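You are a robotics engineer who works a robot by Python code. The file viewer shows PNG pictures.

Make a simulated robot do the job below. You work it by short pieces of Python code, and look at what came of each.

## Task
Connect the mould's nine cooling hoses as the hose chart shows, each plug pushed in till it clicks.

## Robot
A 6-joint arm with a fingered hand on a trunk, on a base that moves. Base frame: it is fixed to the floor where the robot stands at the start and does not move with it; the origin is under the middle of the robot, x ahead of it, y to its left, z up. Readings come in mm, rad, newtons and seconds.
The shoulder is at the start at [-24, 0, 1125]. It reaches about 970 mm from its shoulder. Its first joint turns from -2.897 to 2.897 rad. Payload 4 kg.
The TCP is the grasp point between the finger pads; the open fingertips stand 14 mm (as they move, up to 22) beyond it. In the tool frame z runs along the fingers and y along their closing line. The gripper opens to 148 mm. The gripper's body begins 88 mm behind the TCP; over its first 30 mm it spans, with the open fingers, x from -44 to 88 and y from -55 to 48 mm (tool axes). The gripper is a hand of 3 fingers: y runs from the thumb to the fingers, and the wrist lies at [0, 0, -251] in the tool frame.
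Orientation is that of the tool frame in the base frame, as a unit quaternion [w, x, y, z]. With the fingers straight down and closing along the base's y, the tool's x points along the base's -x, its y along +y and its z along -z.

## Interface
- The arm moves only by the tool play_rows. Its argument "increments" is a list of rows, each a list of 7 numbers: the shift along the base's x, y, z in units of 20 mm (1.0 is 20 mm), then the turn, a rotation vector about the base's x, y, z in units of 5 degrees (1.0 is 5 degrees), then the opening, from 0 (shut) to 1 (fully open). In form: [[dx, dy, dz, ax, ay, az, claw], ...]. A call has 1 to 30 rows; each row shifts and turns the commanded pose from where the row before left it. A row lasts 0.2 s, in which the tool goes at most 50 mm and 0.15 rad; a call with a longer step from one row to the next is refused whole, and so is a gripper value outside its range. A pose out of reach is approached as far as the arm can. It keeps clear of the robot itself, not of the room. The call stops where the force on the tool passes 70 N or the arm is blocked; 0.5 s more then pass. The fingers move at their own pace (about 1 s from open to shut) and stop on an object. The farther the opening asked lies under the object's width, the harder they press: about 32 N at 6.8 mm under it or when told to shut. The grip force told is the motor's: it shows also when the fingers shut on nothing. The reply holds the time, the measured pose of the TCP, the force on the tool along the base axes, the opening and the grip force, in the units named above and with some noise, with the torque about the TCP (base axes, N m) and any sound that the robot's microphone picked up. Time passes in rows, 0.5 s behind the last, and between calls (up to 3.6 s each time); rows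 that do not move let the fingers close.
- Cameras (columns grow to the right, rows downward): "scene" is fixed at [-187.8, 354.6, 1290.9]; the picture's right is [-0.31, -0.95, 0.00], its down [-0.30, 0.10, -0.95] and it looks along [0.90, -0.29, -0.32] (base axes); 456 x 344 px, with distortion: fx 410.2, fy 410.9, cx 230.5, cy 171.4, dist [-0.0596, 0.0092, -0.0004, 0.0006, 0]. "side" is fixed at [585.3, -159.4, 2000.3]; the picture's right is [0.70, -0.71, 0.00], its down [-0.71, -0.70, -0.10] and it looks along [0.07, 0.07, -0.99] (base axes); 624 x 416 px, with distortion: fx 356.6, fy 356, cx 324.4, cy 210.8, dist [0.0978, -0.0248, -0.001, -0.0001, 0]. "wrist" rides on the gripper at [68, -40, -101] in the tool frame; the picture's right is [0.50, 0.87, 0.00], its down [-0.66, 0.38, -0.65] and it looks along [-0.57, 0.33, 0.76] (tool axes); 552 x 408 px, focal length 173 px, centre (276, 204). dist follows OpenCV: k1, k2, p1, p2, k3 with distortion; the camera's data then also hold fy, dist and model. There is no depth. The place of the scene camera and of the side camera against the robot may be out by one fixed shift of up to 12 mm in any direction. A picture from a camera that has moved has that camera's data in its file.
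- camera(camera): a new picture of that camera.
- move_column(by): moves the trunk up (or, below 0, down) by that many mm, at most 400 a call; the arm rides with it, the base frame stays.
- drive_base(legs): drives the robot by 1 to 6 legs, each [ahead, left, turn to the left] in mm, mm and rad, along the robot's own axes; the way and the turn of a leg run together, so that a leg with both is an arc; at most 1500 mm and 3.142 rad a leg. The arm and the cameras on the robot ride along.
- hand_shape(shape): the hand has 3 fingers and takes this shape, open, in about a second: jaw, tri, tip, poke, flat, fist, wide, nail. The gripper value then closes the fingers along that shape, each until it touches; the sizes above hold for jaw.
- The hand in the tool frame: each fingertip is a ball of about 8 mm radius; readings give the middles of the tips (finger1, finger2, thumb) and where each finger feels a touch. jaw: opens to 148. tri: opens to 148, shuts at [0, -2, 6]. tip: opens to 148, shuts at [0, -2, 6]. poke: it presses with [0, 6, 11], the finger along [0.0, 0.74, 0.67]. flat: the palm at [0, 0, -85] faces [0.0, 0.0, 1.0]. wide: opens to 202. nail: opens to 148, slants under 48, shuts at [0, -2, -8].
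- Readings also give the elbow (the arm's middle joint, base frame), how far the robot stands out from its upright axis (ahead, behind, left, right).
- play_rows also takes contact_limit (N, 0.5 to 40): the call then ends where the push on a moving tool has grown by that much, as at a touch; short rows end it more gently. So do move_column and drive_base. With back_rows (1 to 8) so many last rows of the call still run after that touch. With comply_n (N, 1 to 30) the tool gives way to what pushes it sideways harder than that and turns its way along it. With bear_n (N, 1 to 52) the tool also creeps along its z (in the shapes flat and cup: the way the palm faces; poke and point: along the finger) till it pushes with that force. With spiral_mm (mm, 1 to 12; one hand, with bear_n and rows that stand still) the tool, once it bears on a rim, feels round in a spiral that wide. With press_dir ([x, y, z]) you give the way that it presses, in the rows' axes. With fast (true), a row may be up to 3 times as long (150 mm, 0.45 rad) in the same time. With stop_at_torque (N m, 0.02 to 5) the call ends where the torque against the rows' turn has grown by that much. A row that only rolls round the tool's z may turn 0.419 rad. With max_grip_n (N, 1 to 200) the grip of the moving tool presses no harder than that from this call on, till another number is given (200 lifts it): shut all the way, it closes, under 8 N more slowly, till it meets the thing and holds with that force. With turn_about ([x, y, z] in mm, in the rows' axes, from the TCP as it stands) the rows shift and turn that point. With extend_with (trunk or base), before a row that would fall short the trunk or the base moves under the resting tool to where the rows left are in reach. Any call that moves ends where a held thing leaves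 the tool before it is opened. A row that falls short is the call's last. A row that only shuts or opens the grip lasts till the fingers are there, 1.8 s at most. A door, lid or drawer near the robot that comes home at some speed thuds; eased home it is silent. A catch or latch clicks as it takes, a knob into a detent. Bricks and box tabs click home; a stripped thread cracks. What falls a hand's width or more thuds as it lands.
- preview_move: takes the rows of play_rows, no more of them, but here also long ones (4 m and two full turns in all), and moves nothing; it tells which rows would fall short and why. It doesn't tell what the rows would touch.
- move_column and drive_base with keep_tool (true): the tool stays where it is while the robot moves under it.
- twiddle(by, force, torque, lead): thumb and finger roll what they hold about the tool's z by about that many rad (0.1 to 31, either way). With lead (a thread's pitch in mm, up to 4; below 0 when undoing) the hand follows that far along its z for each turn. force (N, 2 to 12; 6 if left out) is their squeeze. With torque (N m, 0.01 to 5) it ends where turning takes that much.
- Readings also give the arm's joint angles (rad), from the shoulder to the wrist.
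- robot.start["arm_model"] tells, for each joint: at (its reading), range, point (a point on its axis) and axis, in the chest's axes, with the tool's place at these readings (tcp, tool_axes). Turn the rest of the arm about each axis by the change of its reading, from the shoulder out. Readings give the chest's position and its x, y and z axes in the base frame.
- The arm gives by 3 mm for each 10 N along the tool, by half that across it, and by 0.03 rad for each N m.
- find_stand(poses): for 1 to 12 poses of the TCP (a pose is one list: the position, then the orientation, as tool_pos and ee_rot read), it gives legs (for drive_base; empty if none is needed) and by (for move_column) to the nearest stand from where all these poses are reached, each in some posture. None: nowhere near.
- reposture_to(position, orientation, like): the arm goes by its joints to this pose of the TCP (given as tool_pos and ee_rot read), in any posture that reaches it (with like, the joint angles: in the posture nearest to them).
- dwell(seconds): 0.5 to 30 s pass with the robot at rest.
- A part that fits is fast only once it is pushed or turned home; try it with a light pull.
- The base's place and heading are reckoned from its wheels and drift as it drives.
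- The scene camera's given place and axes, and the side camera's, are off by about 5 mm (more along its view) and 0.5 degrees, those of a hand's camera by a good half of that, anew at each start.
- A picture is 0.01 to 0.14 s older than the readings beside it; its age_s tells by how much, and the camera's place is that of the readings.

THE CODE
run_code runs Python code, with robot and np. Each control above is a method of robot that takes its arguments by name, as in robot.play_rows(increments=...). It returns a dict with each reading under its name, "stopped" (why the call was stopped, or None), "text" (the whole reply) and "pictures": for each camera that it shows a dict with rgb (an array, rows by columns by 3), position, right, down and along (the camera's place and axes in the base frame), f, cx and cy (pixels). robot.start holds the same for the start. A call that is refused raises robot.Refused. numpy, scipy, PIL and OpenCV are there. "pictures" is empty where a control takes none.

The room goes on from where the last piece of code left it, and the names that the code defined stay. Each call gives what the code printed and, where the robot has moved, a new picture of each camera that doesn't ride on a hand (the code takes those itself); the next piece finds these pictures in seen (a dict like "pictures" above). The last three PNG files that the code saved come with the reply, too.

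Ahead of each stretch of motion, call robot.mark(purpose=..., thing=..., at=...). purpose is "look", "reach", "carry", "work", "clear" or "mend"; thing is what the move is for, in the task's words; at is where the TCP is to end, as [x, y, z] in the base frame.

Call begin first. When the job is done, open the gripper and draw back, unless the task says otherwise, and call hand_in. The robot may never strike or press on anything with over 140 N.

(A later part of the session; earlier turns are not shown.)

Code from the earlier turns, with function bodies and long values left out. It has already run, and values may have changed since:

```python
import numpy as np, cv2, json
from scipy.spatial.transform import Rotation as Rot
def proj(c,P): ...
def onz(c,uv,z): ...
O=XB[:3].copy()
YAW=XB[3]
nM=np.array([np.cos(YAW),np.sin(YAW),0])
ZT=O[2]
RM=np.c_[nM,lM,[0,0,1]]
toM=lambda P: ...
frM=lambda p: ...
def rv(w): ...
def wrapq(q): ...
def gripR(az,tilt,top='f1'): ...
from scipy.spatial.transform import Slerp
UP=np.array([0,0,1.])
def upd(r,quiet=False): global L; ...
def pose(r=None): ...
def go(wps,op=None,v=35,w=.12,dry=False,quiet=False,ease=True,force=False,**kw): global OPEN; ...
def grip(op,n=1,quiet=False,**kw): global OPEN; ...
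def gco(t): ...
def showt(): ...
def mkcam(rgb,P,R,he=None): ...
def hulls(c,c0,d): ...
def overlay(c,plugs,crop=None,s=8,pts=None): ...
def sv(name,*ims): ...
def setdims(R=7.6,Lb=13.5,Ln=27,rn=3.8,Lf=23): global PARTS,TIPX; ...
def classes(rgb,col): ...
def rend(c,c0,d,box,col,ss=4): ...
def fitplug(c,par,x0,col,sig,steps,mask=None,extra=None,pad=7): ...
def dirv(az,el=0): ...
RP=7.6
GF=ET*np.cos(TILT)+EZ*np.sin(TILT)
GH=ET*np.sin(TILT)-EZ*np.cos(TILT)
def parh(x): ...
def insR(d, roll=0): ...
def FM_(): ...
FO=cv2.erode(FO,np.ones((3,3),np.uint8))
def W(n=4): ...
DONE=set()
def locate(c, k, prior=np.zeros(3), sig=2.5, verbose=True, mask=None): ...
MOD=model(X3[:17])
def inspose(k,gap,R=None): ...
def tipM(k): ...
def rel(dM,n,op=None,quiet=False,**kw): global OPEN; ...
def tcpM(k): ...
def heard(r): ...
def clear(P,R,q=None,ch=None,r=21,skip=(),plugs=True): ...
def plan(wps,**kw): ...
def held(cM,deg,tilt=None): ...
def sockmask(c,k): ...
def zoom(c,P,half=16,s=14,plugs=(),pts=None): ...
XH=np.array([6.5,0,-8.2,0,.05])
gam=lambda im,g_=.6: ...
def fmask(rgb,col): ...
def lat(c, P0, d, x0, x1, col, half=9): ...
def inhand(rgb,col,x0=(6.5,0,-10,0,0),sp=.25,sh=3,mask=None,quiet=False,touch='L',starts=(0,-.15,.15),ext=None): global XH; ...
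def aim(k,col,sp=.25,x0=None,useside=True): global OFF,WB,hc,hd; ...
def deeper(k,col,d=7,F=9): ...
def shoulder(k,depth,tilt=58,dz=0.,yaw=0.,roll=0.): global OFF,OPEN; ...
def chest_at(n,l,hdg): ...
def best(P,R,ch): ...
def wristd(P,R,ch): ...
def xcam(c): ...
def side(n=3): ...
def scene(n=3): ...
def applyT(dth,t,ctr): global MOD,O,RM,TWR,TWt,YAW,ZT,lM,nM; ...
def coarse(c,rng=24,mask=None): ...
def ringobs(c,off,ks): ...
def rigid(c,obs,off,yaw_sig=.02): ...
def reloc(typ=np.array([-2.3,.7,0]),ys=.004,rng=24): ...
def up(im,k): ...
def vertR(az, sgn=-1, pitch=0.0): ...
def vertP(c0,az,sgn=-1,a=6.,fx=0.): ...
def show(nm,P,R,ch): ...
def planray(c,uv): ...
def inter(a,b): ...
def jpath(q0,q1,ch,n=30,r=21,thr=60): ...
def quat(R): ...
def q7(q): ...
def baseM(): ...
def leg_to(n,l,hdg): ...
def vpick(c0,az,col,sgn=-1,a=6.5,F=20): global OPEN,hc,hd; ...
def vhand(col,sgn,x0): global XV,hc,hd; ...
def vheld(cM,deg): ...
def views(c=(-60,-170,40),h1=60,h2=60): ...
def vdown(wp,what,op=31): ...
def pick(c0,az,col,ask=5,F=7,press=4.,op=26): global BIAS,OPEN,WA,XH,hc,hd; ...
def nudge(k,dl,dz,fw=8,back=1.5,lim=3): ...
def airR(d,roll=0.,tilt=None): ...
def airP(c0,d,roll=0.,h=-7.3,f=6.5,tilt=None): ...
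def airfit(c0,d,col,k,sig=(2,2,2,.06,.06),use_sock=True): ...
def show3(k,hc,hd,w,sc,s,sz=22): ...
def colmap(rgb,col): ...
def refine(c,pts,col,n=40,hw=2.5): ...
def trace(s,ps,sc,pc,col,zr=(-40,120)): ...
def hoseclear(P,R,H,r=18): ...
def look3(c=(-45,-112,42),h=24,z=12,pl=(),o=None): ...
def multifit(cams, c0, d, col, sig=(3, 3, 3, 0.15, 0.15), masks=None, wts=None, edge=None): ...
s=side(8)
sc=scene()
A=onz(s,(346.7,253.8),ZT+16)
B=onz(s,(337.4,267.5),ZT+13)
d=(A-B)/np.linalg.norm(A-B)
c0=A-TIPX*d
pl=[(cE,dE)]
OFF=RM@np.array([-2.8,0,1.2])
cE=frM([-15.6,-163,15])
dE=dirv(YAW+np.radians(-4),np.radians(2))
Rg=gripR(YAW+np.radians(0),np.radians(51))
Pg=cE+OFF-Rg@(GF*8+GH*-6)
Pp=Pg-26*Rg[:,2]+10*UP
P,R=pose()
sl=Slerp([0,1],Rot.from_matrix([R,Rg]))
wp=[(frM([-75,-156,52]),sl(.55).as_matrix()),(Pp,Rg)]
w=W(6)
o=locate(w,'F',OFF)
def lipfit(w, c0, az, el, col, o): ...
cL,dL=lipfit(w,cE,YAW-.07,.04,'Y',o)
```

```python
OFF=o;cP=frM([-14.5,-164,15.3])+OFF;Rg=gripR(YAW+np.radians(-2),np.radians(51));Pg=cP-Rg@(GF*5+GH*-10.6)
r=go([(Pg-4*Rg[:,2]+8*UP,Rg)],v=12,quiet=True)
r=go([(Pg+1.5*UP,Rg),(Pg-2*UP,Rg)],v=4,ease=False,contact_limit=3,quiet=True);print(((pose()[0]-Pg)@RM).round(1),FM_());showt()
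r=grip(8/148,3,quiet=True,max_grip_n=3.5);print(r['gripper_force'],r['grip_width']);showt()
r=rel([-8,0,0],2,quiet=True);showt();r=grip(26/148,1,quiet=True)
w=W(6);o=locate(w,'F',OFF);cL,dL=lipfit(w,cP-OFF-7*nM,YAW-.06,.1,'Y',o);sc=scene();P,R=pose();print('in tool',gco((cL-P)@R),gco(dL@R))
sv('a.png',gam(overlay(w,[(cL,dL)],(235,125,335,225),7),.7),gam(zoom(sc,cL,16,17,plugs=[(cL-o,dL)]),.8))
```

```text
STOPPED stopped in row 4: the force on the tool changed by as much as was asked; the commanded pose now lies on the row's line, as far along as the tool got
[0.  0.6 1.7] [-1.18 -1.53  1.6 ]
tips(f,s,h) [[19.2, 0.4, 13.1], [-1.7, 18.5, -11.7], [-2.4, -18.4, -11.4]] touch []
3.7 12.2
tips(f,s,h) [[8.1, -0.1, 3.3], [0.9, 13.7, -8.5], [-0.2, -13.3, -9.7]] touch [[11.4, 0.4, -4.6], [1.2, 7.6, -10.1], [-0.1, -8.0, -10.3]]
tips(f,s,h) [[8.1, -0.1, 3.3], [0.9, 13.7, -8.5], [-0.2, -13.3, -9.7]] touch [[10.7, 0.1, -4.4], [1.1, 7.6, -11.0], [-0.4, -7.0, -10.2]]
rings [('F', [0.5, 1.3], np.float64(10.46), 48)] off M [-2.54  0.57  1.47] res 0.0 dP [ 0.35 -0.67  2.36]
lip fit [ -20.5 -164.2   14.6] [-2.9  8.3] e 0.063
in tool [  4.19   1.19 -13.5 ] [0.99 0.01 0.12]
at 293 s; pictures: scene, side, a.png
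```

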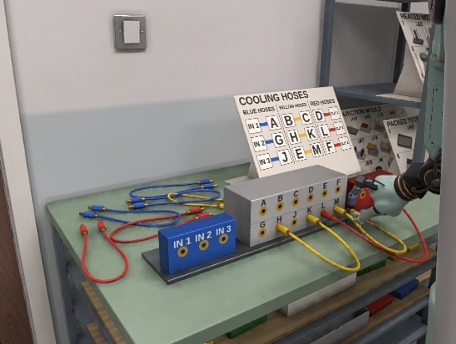

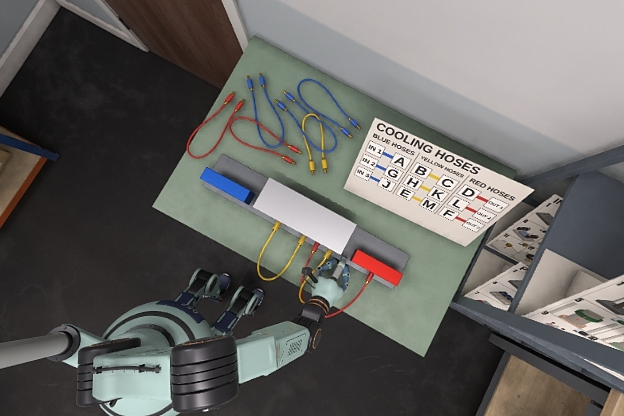

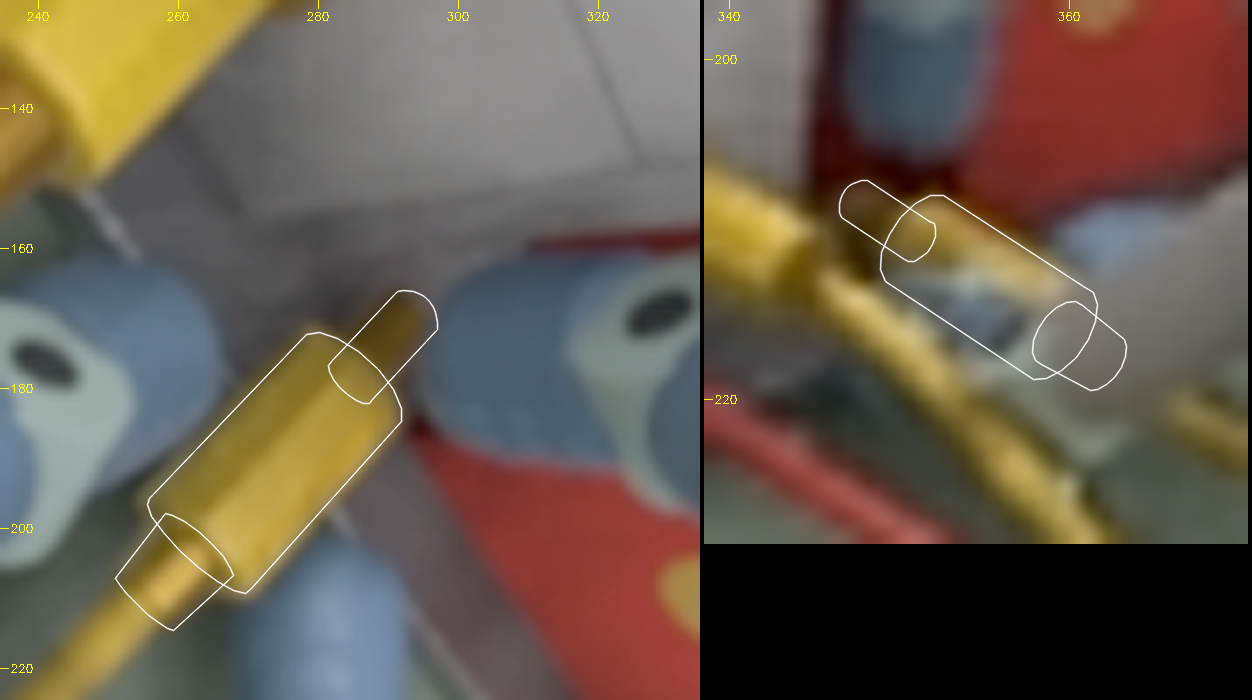

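```python
P,R=pose()
r=go([(P+RM@np.array([-.5,-.8,-6.]),R),(P+RM@np.array([-.5,-.8,-13.]),R)],v=4,ease=False,contact_limit=5,quiet=True);print(toM(pose()[0]),FM_());showt()
OPEN=0;r=upd(robot.play_rows(increments=[[0,0,-1/20,0,0,0,0]]+[[0,0,0,0,0,0,0]]*3,max_grip_n=18),True);print(r['gripper_force'],r['grip_width'],FM_());showt()
w=W(3);hc,hd,im=inhand(w['rgb'],'Y',x0=(4.5,0,-6,0,0),sp=.2,starts=(0,));sv('a.png',im)
```

```text
STOPPED stopped in row 4: the force on the tool changed by as much as was asked; the commanded pose now lies on the row's line, as far along as the tool got
[ -29.36 -163.33   21.73] [-0.1 -0.7  1.1]
tips(f,s,h) [[17.9, 0.2, 11.8], [-1.7, 17.9, -11.9], [-2.7, -18.3, -12.3]] touch []
12.6 12.3 [ 0.03 -0.04  1.47]
tips(f,s,h) [[14.8, -0.6, 7.5], [0.5, 11.6, -8.6], [0.2, -10.5, -6.7]] touch [[13.8, -0.3, 4.2], [1.5, 7.7, -4.2], [1.5, -5.4, -5.2]]
in hand [ 5.68  0.62 -2.35] yaw,pitch [-2.43 -6.87] tip [32.96 -0.54 -5.64] alts [(0.023, -6.9)] res [-0.94 -0.25]
at 296 s; pictures: scene, side, a.png
```

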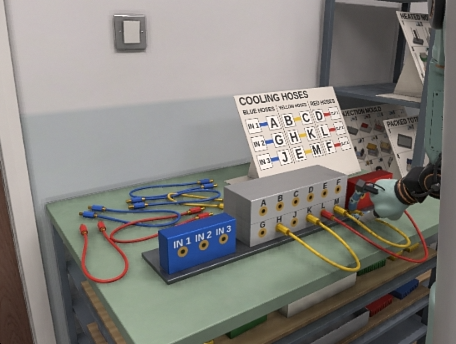

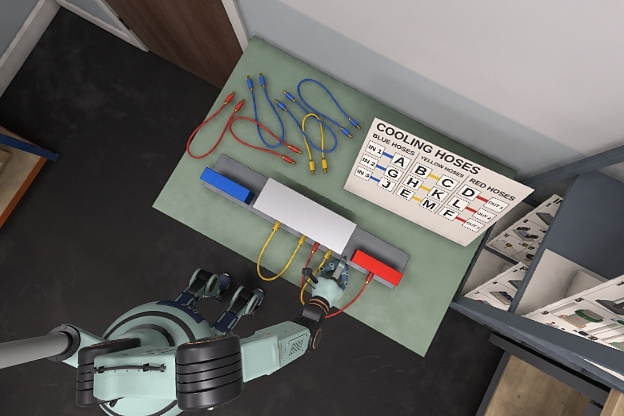

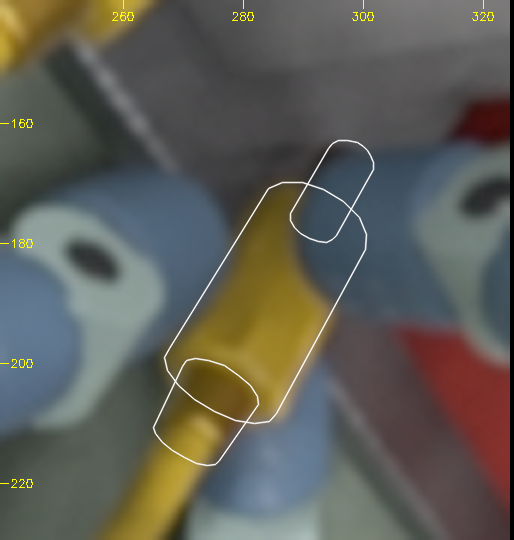

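```python
k='E';OFF=RM@np.array([-2.8,.3,1.2]);P,R=pose();Ri=insR(hd,np.radians(-8));Pi,Ri=inspose(k,15,Ri)
robot.mark(purpose='carry',thing='yellow hose E-M, plug to E',at=list(map(float,Pi)))
sl=Slerp([0,1],Rot.from_matrix([R,Ri]))
wp=[(P+RM@np.array([-10,0,16.]),R),(frM([-52,-160,66]),sl(.3).as_matrix()),(frM([-54,-120,85]),sl(.7).as_matrix()),(Pi,Ri)]
b=plan(wp,v=16,r=14)
r=go(wp,v=16,quiet=True);print(r['stopped'],r['gripper_force'],r['grip_width']);showt()
w=W(4);sc=scene();s=side(4);OFF=locate(w,k,OFF)
hc,hd,_=inhand(w['rgb'],'Y',x0=XH,sp=.2,mask=sockmask(w,k),starts=(0,));print(tipM(k),(pose()[1]@hd)@RM)
sv('a.png',*show3(k,hc,hd,w,sc,s))
```

```text
rows 12 ikerr 0.0002 margin 0.13 maxstep 0.06 minJ6 0.83 qend [ 0.9   0.5   2.43  2.35  0.98 -2.06]
clear {'mould': (14.6, 'sph3', 'row0'), 'red': (12.5, 'sph3', 'row0'), 'plate': (4.4, 'sph20', 'row0'), 'table': (3.4, 'sph21', 'row0'), 'plugM': (10.8, 'sph24', 'row0')}
None 12.5 11.2
tips(f,s,h) [[14.8, -0.6, 7.5], [1.0, 11.2, -6.9], [0.1, -9.3, -7.5]] touch [[14.5, 0.3, 4.8], [1.3, 7.3, -5.0], [1.3, -5.8, -3.6]]
rings [('C', [0.1, -0.2], np.float64(10.14), 29), ('D', [-0.0, 0.1], np.float64(10.13), 48), ('E', [-0.0, 0.3], np.float64(9.96), 31), ('J', [0.2, -0.6], np.float64(10.21), 48)] off M [-3.21  0.29  0.57] res 1.0 dP [ 0.44 -1.68  1.7 ]
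in hand [ 1.56  0.23 -1.26] yaw,pitch [-5.06 -1.78] tip [28.94 -2.19 -2.11] alts [(0.103, -1.8)] res [-1.35  1.37]
[-19.96   3.21   3.18] [0.99 0.06 0.08]
at 298 s; pictures: scene, side, a.png
```

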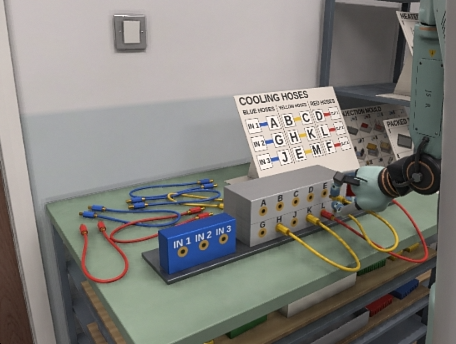

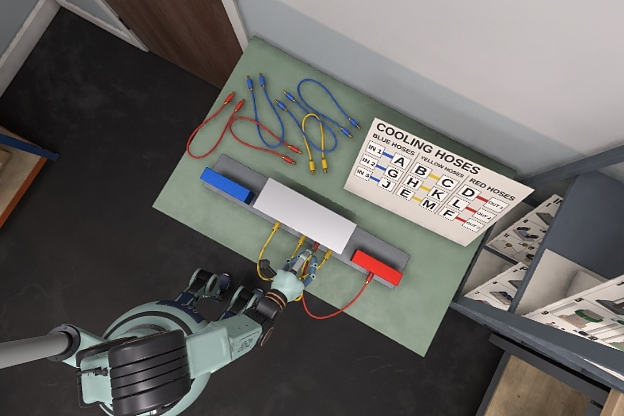

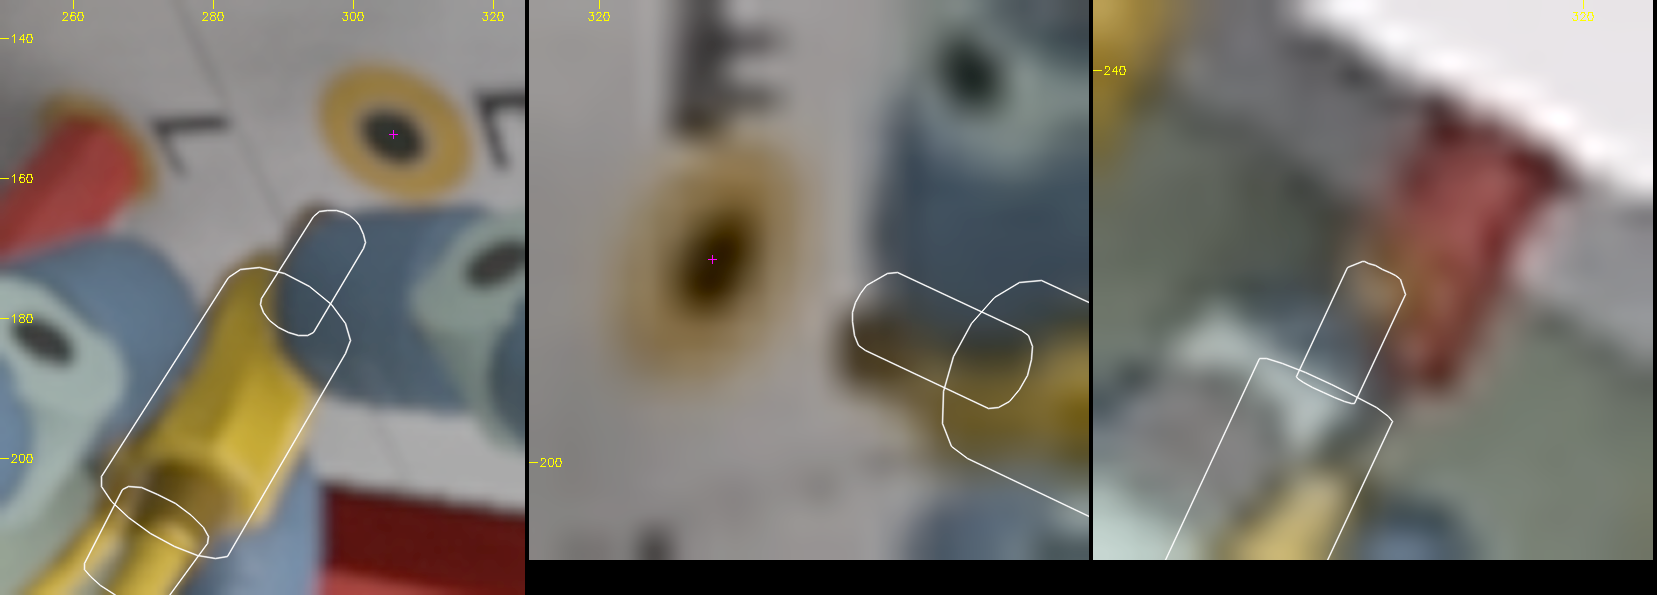

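```python
w2=W(4);sc=scene();s=side(4);print('change',np.abs(w2['rgb'].astype(float)-w['rgb'])[165:215,260:300].mean());w=w2
P,R=pose()
def nose_uv(c,guess,rad=2.2):
    g=cv2.GaussianBlur(c['rgb'].astype(np.float32),(0,0),.4);return guess
def fit_with(k,w,x0,uv_sc=None,uv_s=None,sp=.2,msk=None,col='Y',sg=.2):
    P,R=pose()
    def ext(c0,d):
        T=P+R@(c0+TIPX*d)-OFF;o=[]
        if uv_sc is not None:o+=list((proj(sc,[T])[0]-uv_sc)/sg)
        if uv_s is not None:o+=list((proj(s,[T])[0]-uv_s)/.4)
        return np.array(o)
    c=mkcam(w['rgb'],np.zeros(3),np.eye(3));M=fmask(w['rgb'],col)*sockmask(w,k)*(1 if msk is None else msk)
    x,e=fitplug(c,parh,x0,col,[3,1.5,1.5,.2,sp],[.3,.3,.3,.015,.015],M,lambda x:np.r_[0,ext(*parh(x))]);h,d=parh(x)
    print('in hand',x[:3],np.degrees(x[3:]),'e %.3f'%e,'res',ext(h,d),'tip',(P+R@(h+TIPX*d)-OFF-MOD[k])@RM,'axis',(R@d)@RM);return h,d,x
msk=np.ones(w['rgb'].shape[:2],np.float32);cv2.fillPoly(msk,[np.array([(240,190),(266,196),(264,212),(262,230),(240,230)])],0)
hc,hd,XH=fit_with(k,w,[5.7,.3,-2,-.07,-.12],uv_sc=np.array([329.5,196.0]),msk=msk)
sv('a.png',*show3(k,hc,hd,w,sc,s));sv('b.png',gam(overlay(w,[],(255,155,315,220),11),.7),gam(zoom(sc,MOD[k]-14*nM,10,36),.8))
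```

```text
change 0.8213333333333334
in hand [ 3.48 -0.14 -1.29] [  0.67 -11.77] e 0.030 res [ 1.5  -1.87] tip [-18.03   0.17  -1.03] axis [ 1.   -0.06 -0.08]
at 298 s; pictures: a.png, b.png
```

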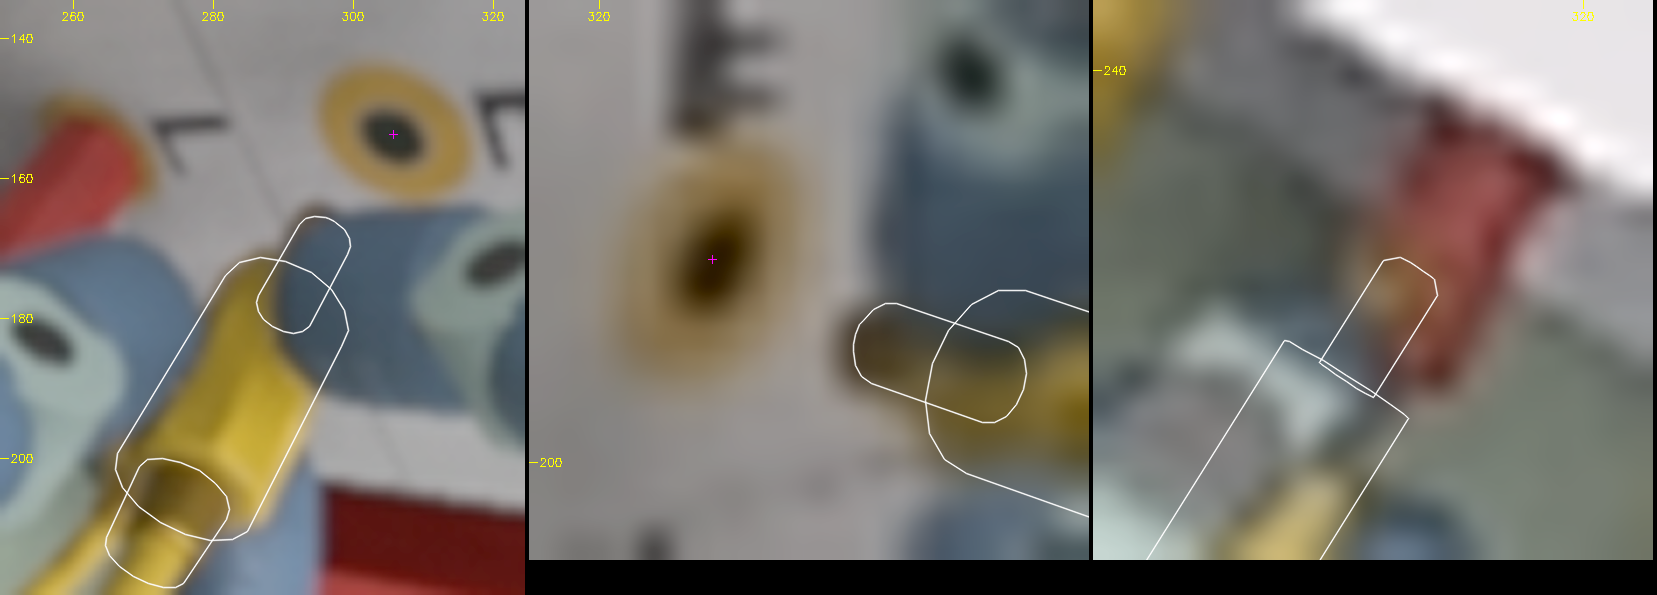

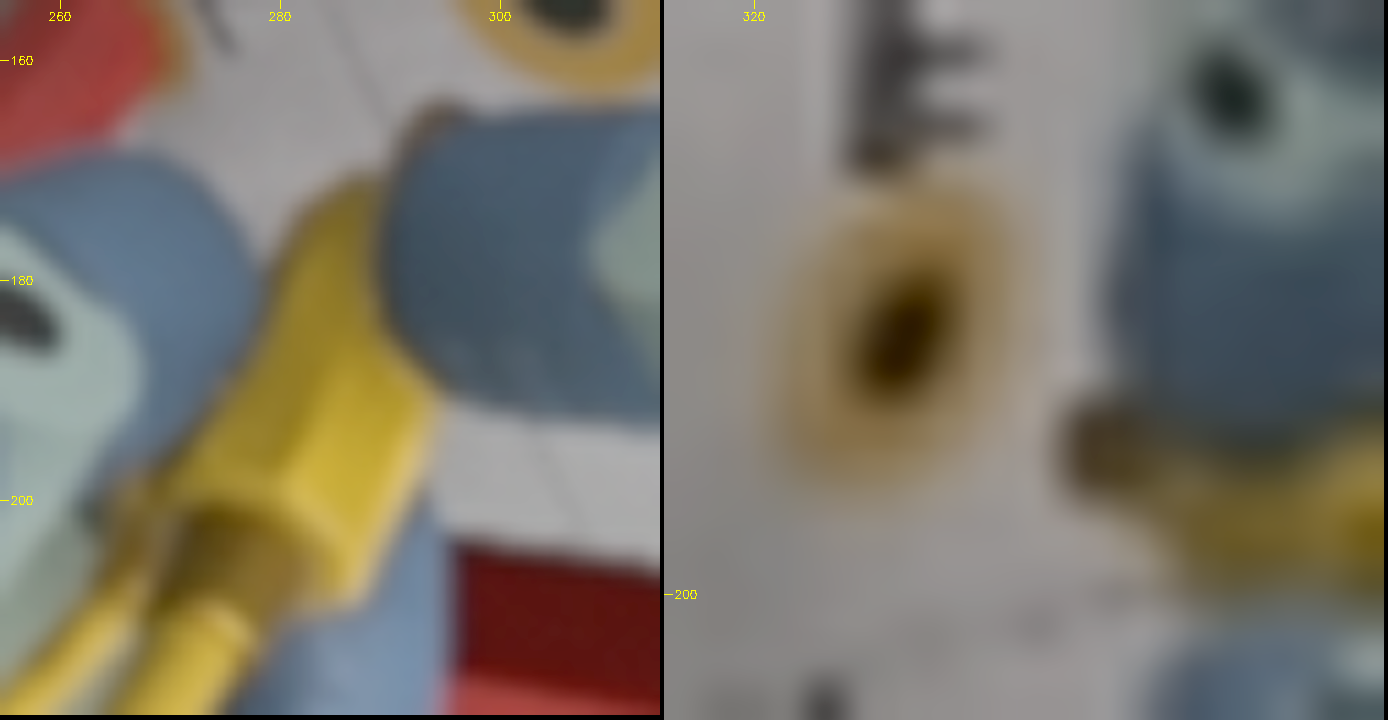

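```python
P,R=pose();tipw=P+R@(hc+TIPX*hd)+RM@np.array([1.3,1.1,-.7]);dw=dirv(YAW+np.radians(-1.5),np.radians(-5))
hd=R.T@dw;hc=R.T@(tipw-P)-TIPX*hd
v=R@hd;ax=np.cross(v,nM);Ri=rv(ax/np.linalg.norm(ax)*np.arcsin(np.linalg.norm(ax))*.85)@R
Pi=MOD[k]+OFF-6*nM-Ri@(hc+TIPX*hd);plan([(Pi,Ri),(Pi+14*nM,Ri)],v=5,r=14)
robot.mark(purpose='work',thing='yellow hose E-M, plug into E',at=list(map(float,Pi+15*nM)))
r=go([(Pi,Ri)],v=5,w=.05,quiet=True)
w=W(4);sc=scene();s=side(4);OFF=locate(w,k,OFF);print(tipM(k));sv('a.png',*show3(k,hc,hd,w,sc,s));sv('b.png',gam(overlay(w,[],(265,145,325,210),11,proj(w,[MOD[k]+OFF])),.7),gam(zoom(sc,MOD[k]-8*nM,10,36),.8))
```

```text
rows 7 ikerr 0.0002 margin 0.13 maxstep 0.04 minJ6 0.97 qend [ 0.88  0.56  2.38  2.36  1.06 -2.07]
clear {'mould': (7.7, 'sph0', 'row7')}
rings [('C', [-0.8, 1.2], np.float64(10.11), 29), ('D', [-0.4, 1.5], np.float64(10.02), 48), ('J', [-0.7, 1.1], np.float64(10.15), 48)] off M [-2.86 -0.69  0.98] res 0.9 dP [-1.08 -0.25 -0.16]
[-4.64 -0.05 -0.39]
at 300 s; pictures: scene, side, a.png, b.png
```

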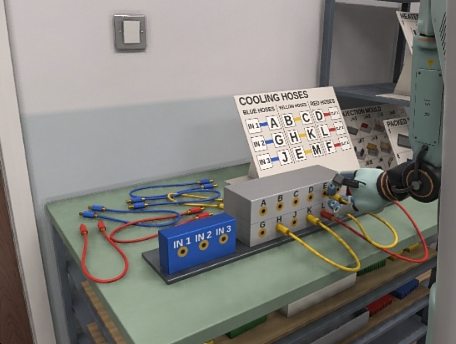

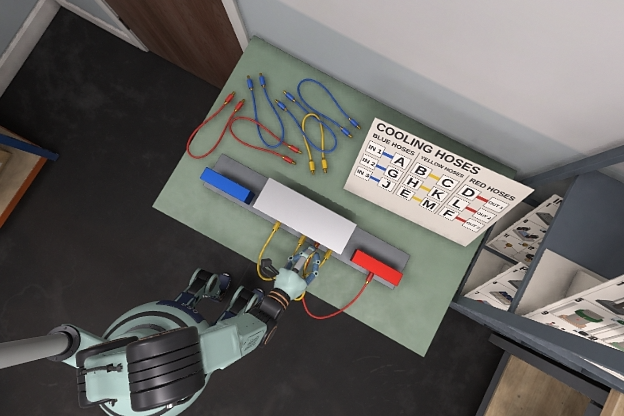

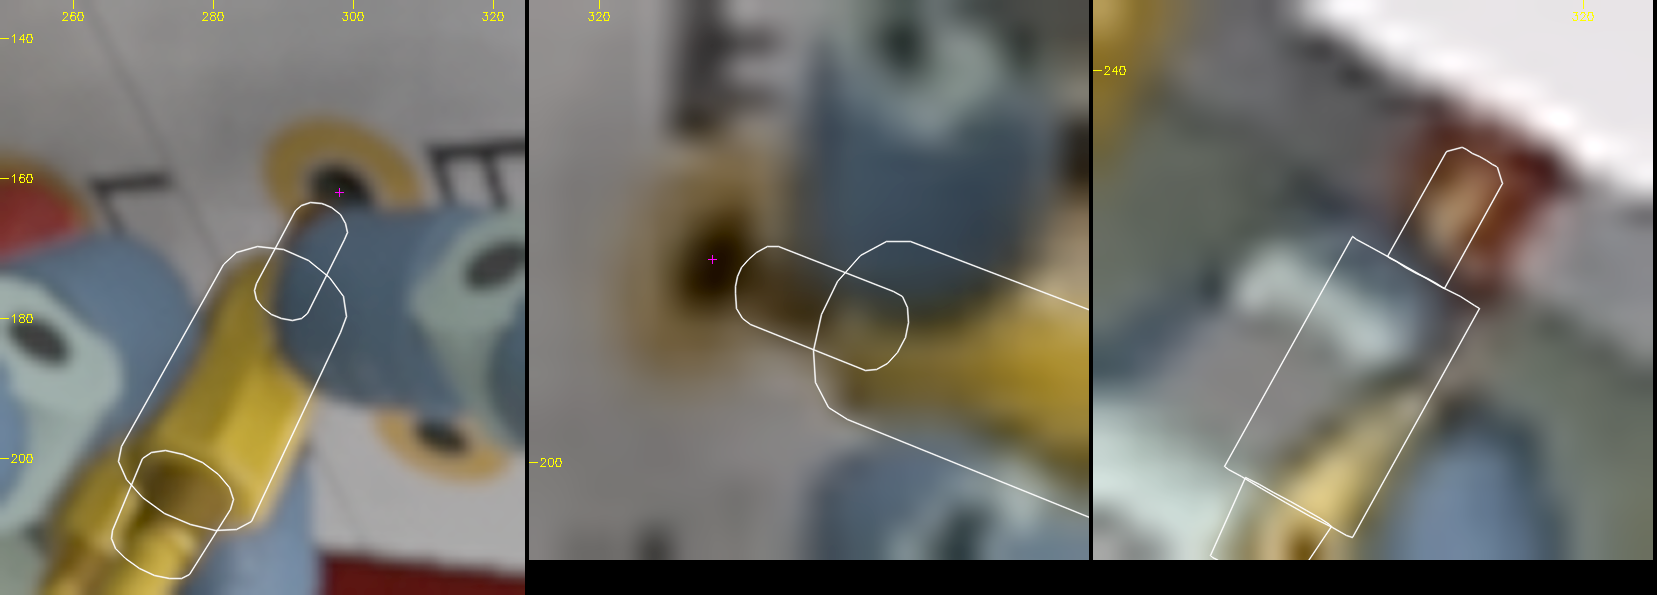

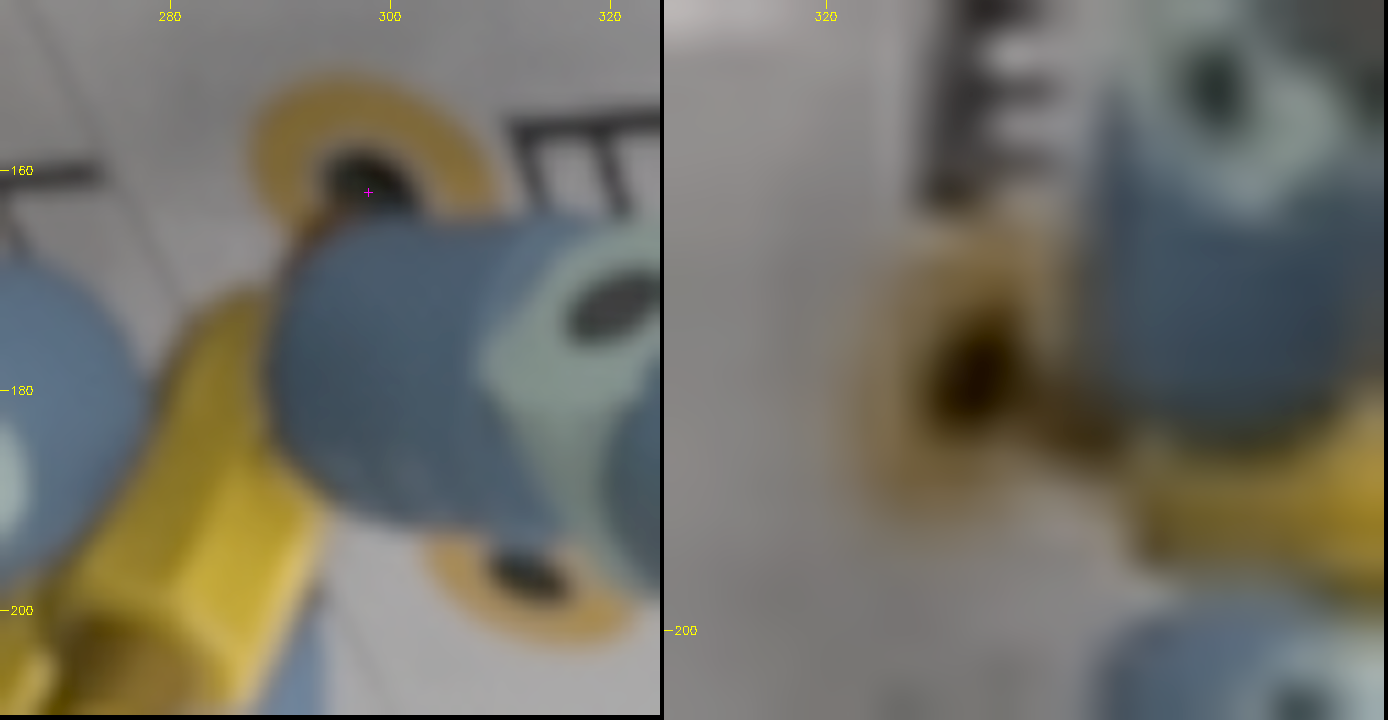

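```python
P,R=pose()
r=go([(P+RM@np.array([4,0,.5]),R),(P+RM@np.array([17,0,.5]),R)],v=2.5,ease=False,contact_limit=10,quiet=True)
print(tipM(k),FM_(),heard(r),r['gripper_force'],r['moment']);showt()
w=W(4);sc=scene();s=side(4);o=locate(w,k,OFF);print((o-OFF)@RM);sv('a.png',*show3(k,hc,hd,w,sc,s))
```

```text
[6.69 0.73 1.48] [-7.21 -0.06  0.3 ] [] 18.1 [0.04, -0.08, 0.04]
tips(f,s,h) [[12.4, -0.4, 7.7], [0.0, 10.3, -8.4], [0.2, -9.7, -7.8]] touch [[13.7, -0.1, 3.1], [0.6, 7.2, -5.0], [0.9, -6.2, -5.5]]
rings [('C', [-0.7, 0.3], np.float64(10.3), 33), ('D', [-1.3, 0.5], np.float64(10.22), 48), ('J', [-0.7, -0.5], np.float64(10.3), 48)] off M [-4.17 -0.79  1.32] res 0.5 dP [ 0.49 -0.09  1.61]
[-1.31 -0.09  0.34]
at 301 s; pictures: scene, side, a.png
```

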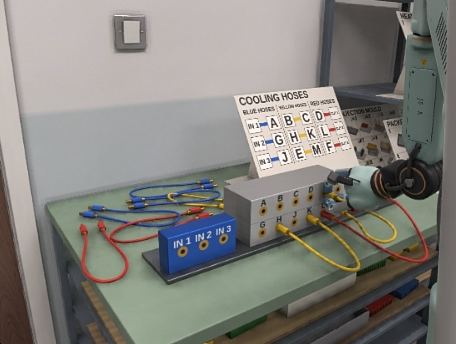

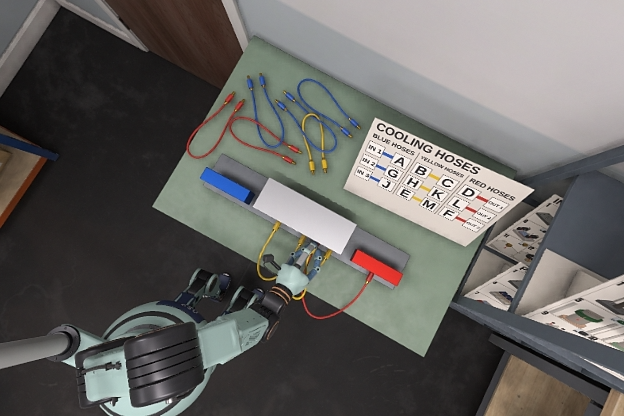

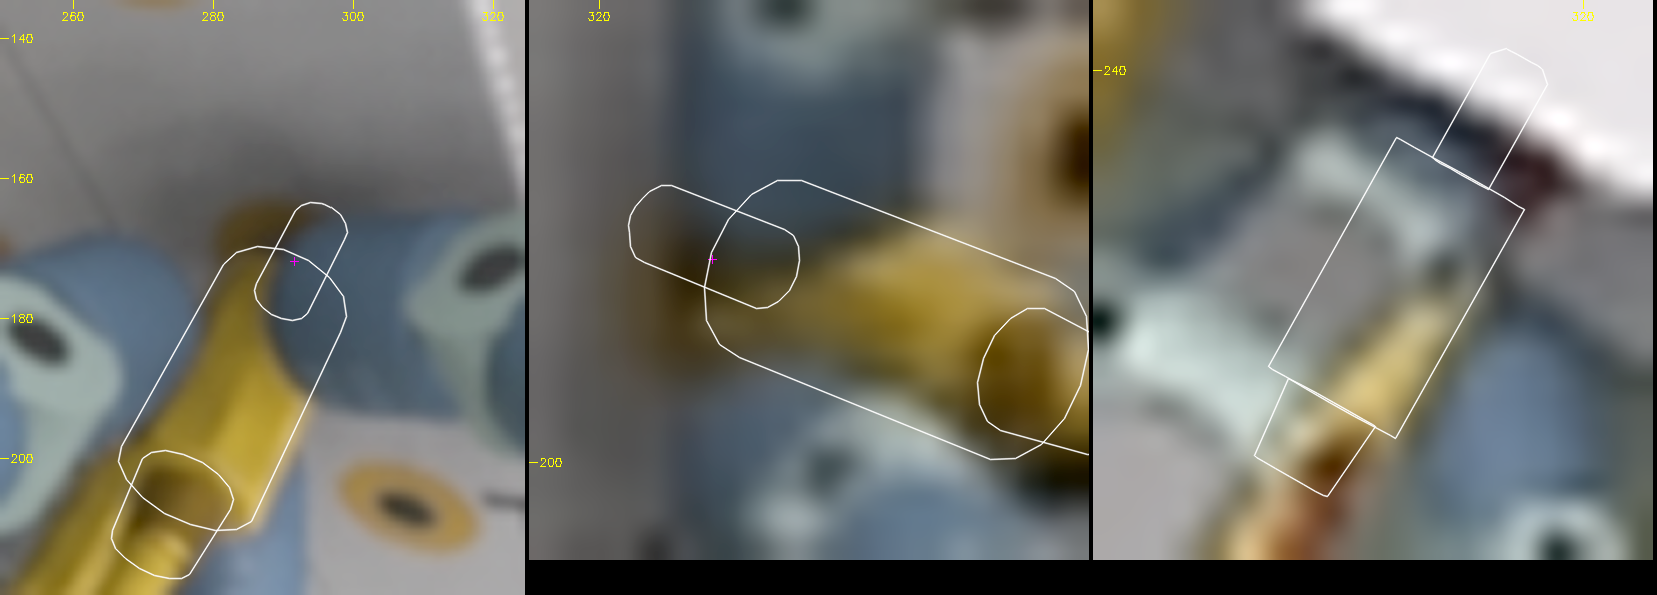

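```python
r=rel([8,0,-.5],3,quiet=True);print(tipM(k),FM_(),heard(r),r['gripper_force']);showt()
snap=bool(heard(r))
if not snap and FM_()[0]>-17:
    r=rel([4,0,0],2,quiet=True);print(tipM(k),FM_(),heard(r),r['gripper_force']);showt();snap=bool(heard(r))
w=W(4);sc=scene();s=side(4);sv('a.png',*show3(k,hc,hd,w,sc,s))
```

```text
[13.22  1.29  0.42] [-14.16  -1.34   1.  ] ['heard: snap'] 18.2
tips(f,s,h) [[11.3, 1.1, 7.1], [0.0, 10.3, -8.4], [0.2, -9.7, -7.8]] touch [[12.9, -0.5, 4.0], [-0.6, 6.8, -5.8], [0.4, -5.1, -5.1]]
at 302 s; pictures: scene, side, a.png
```

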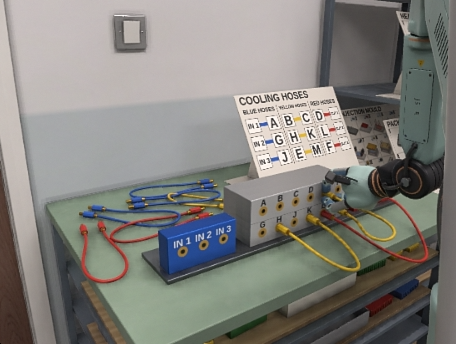

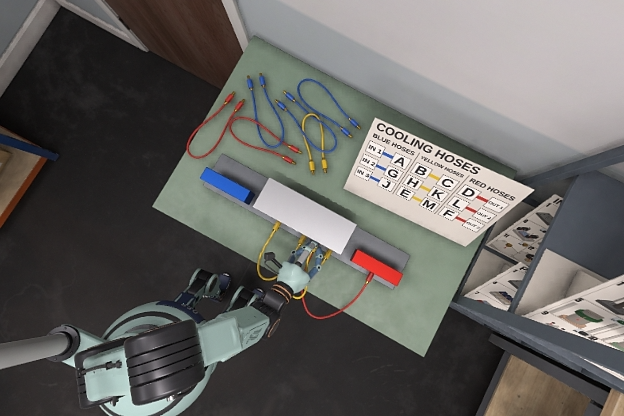

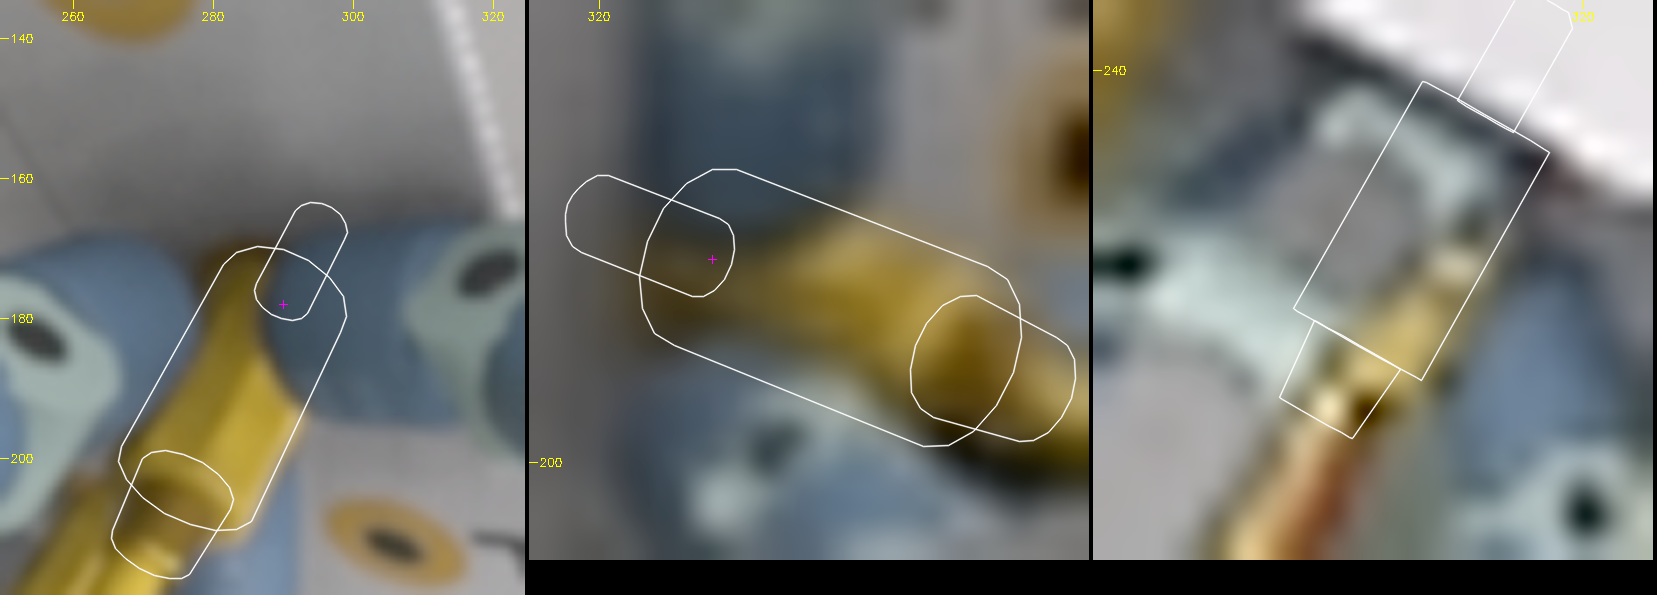

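```python
DONE.add('E')
def pull_go(k,what,back=10,op=27,out=(-24,0,3),upz=45):
    robot.mark(purpose='work',thing=what+', light pull on plug in '+k,at=list(map(float,pose()[0]-5*nM)))
    r=rel([-back,0,0],3,quiet=True);F=FM_();print('pull',tcpM(k).round(1),F.round(1),heard(r))
    P,R=pose();robot.mark(purpose='clear',thing=what+', plug in '+k,at=list(map(float,P+RM@np.array([out[0]-6,0,upz]))))
    grip(op/148,1,quiet=True);w=W(2);P,R=pose()
    r=go([(P+RM@np.array([-8,0,2.]),R),(P+RM@np.array([out[0],0,14.]),R),(P+RM@np.array([out[0]-6,0,upz]),R)],v=14,quiet=True)
    return overlay(w,[],(245,135,335,225),5)
im=pull_go('E','yellow hose E-M',11)
s=side(6);sc=scene();sv('a.png',im,gam(zoom(sc,frM([-60,-90,50]),45,8),.8));sv('b.png',up(s['rgb'][50:330,170:450],5))
```

```text
pull [-20.    0.8   1.6] [ 6.7 -0.6  0.9] []
at 307 s; pictures: scene, side, a.png, b.png
```

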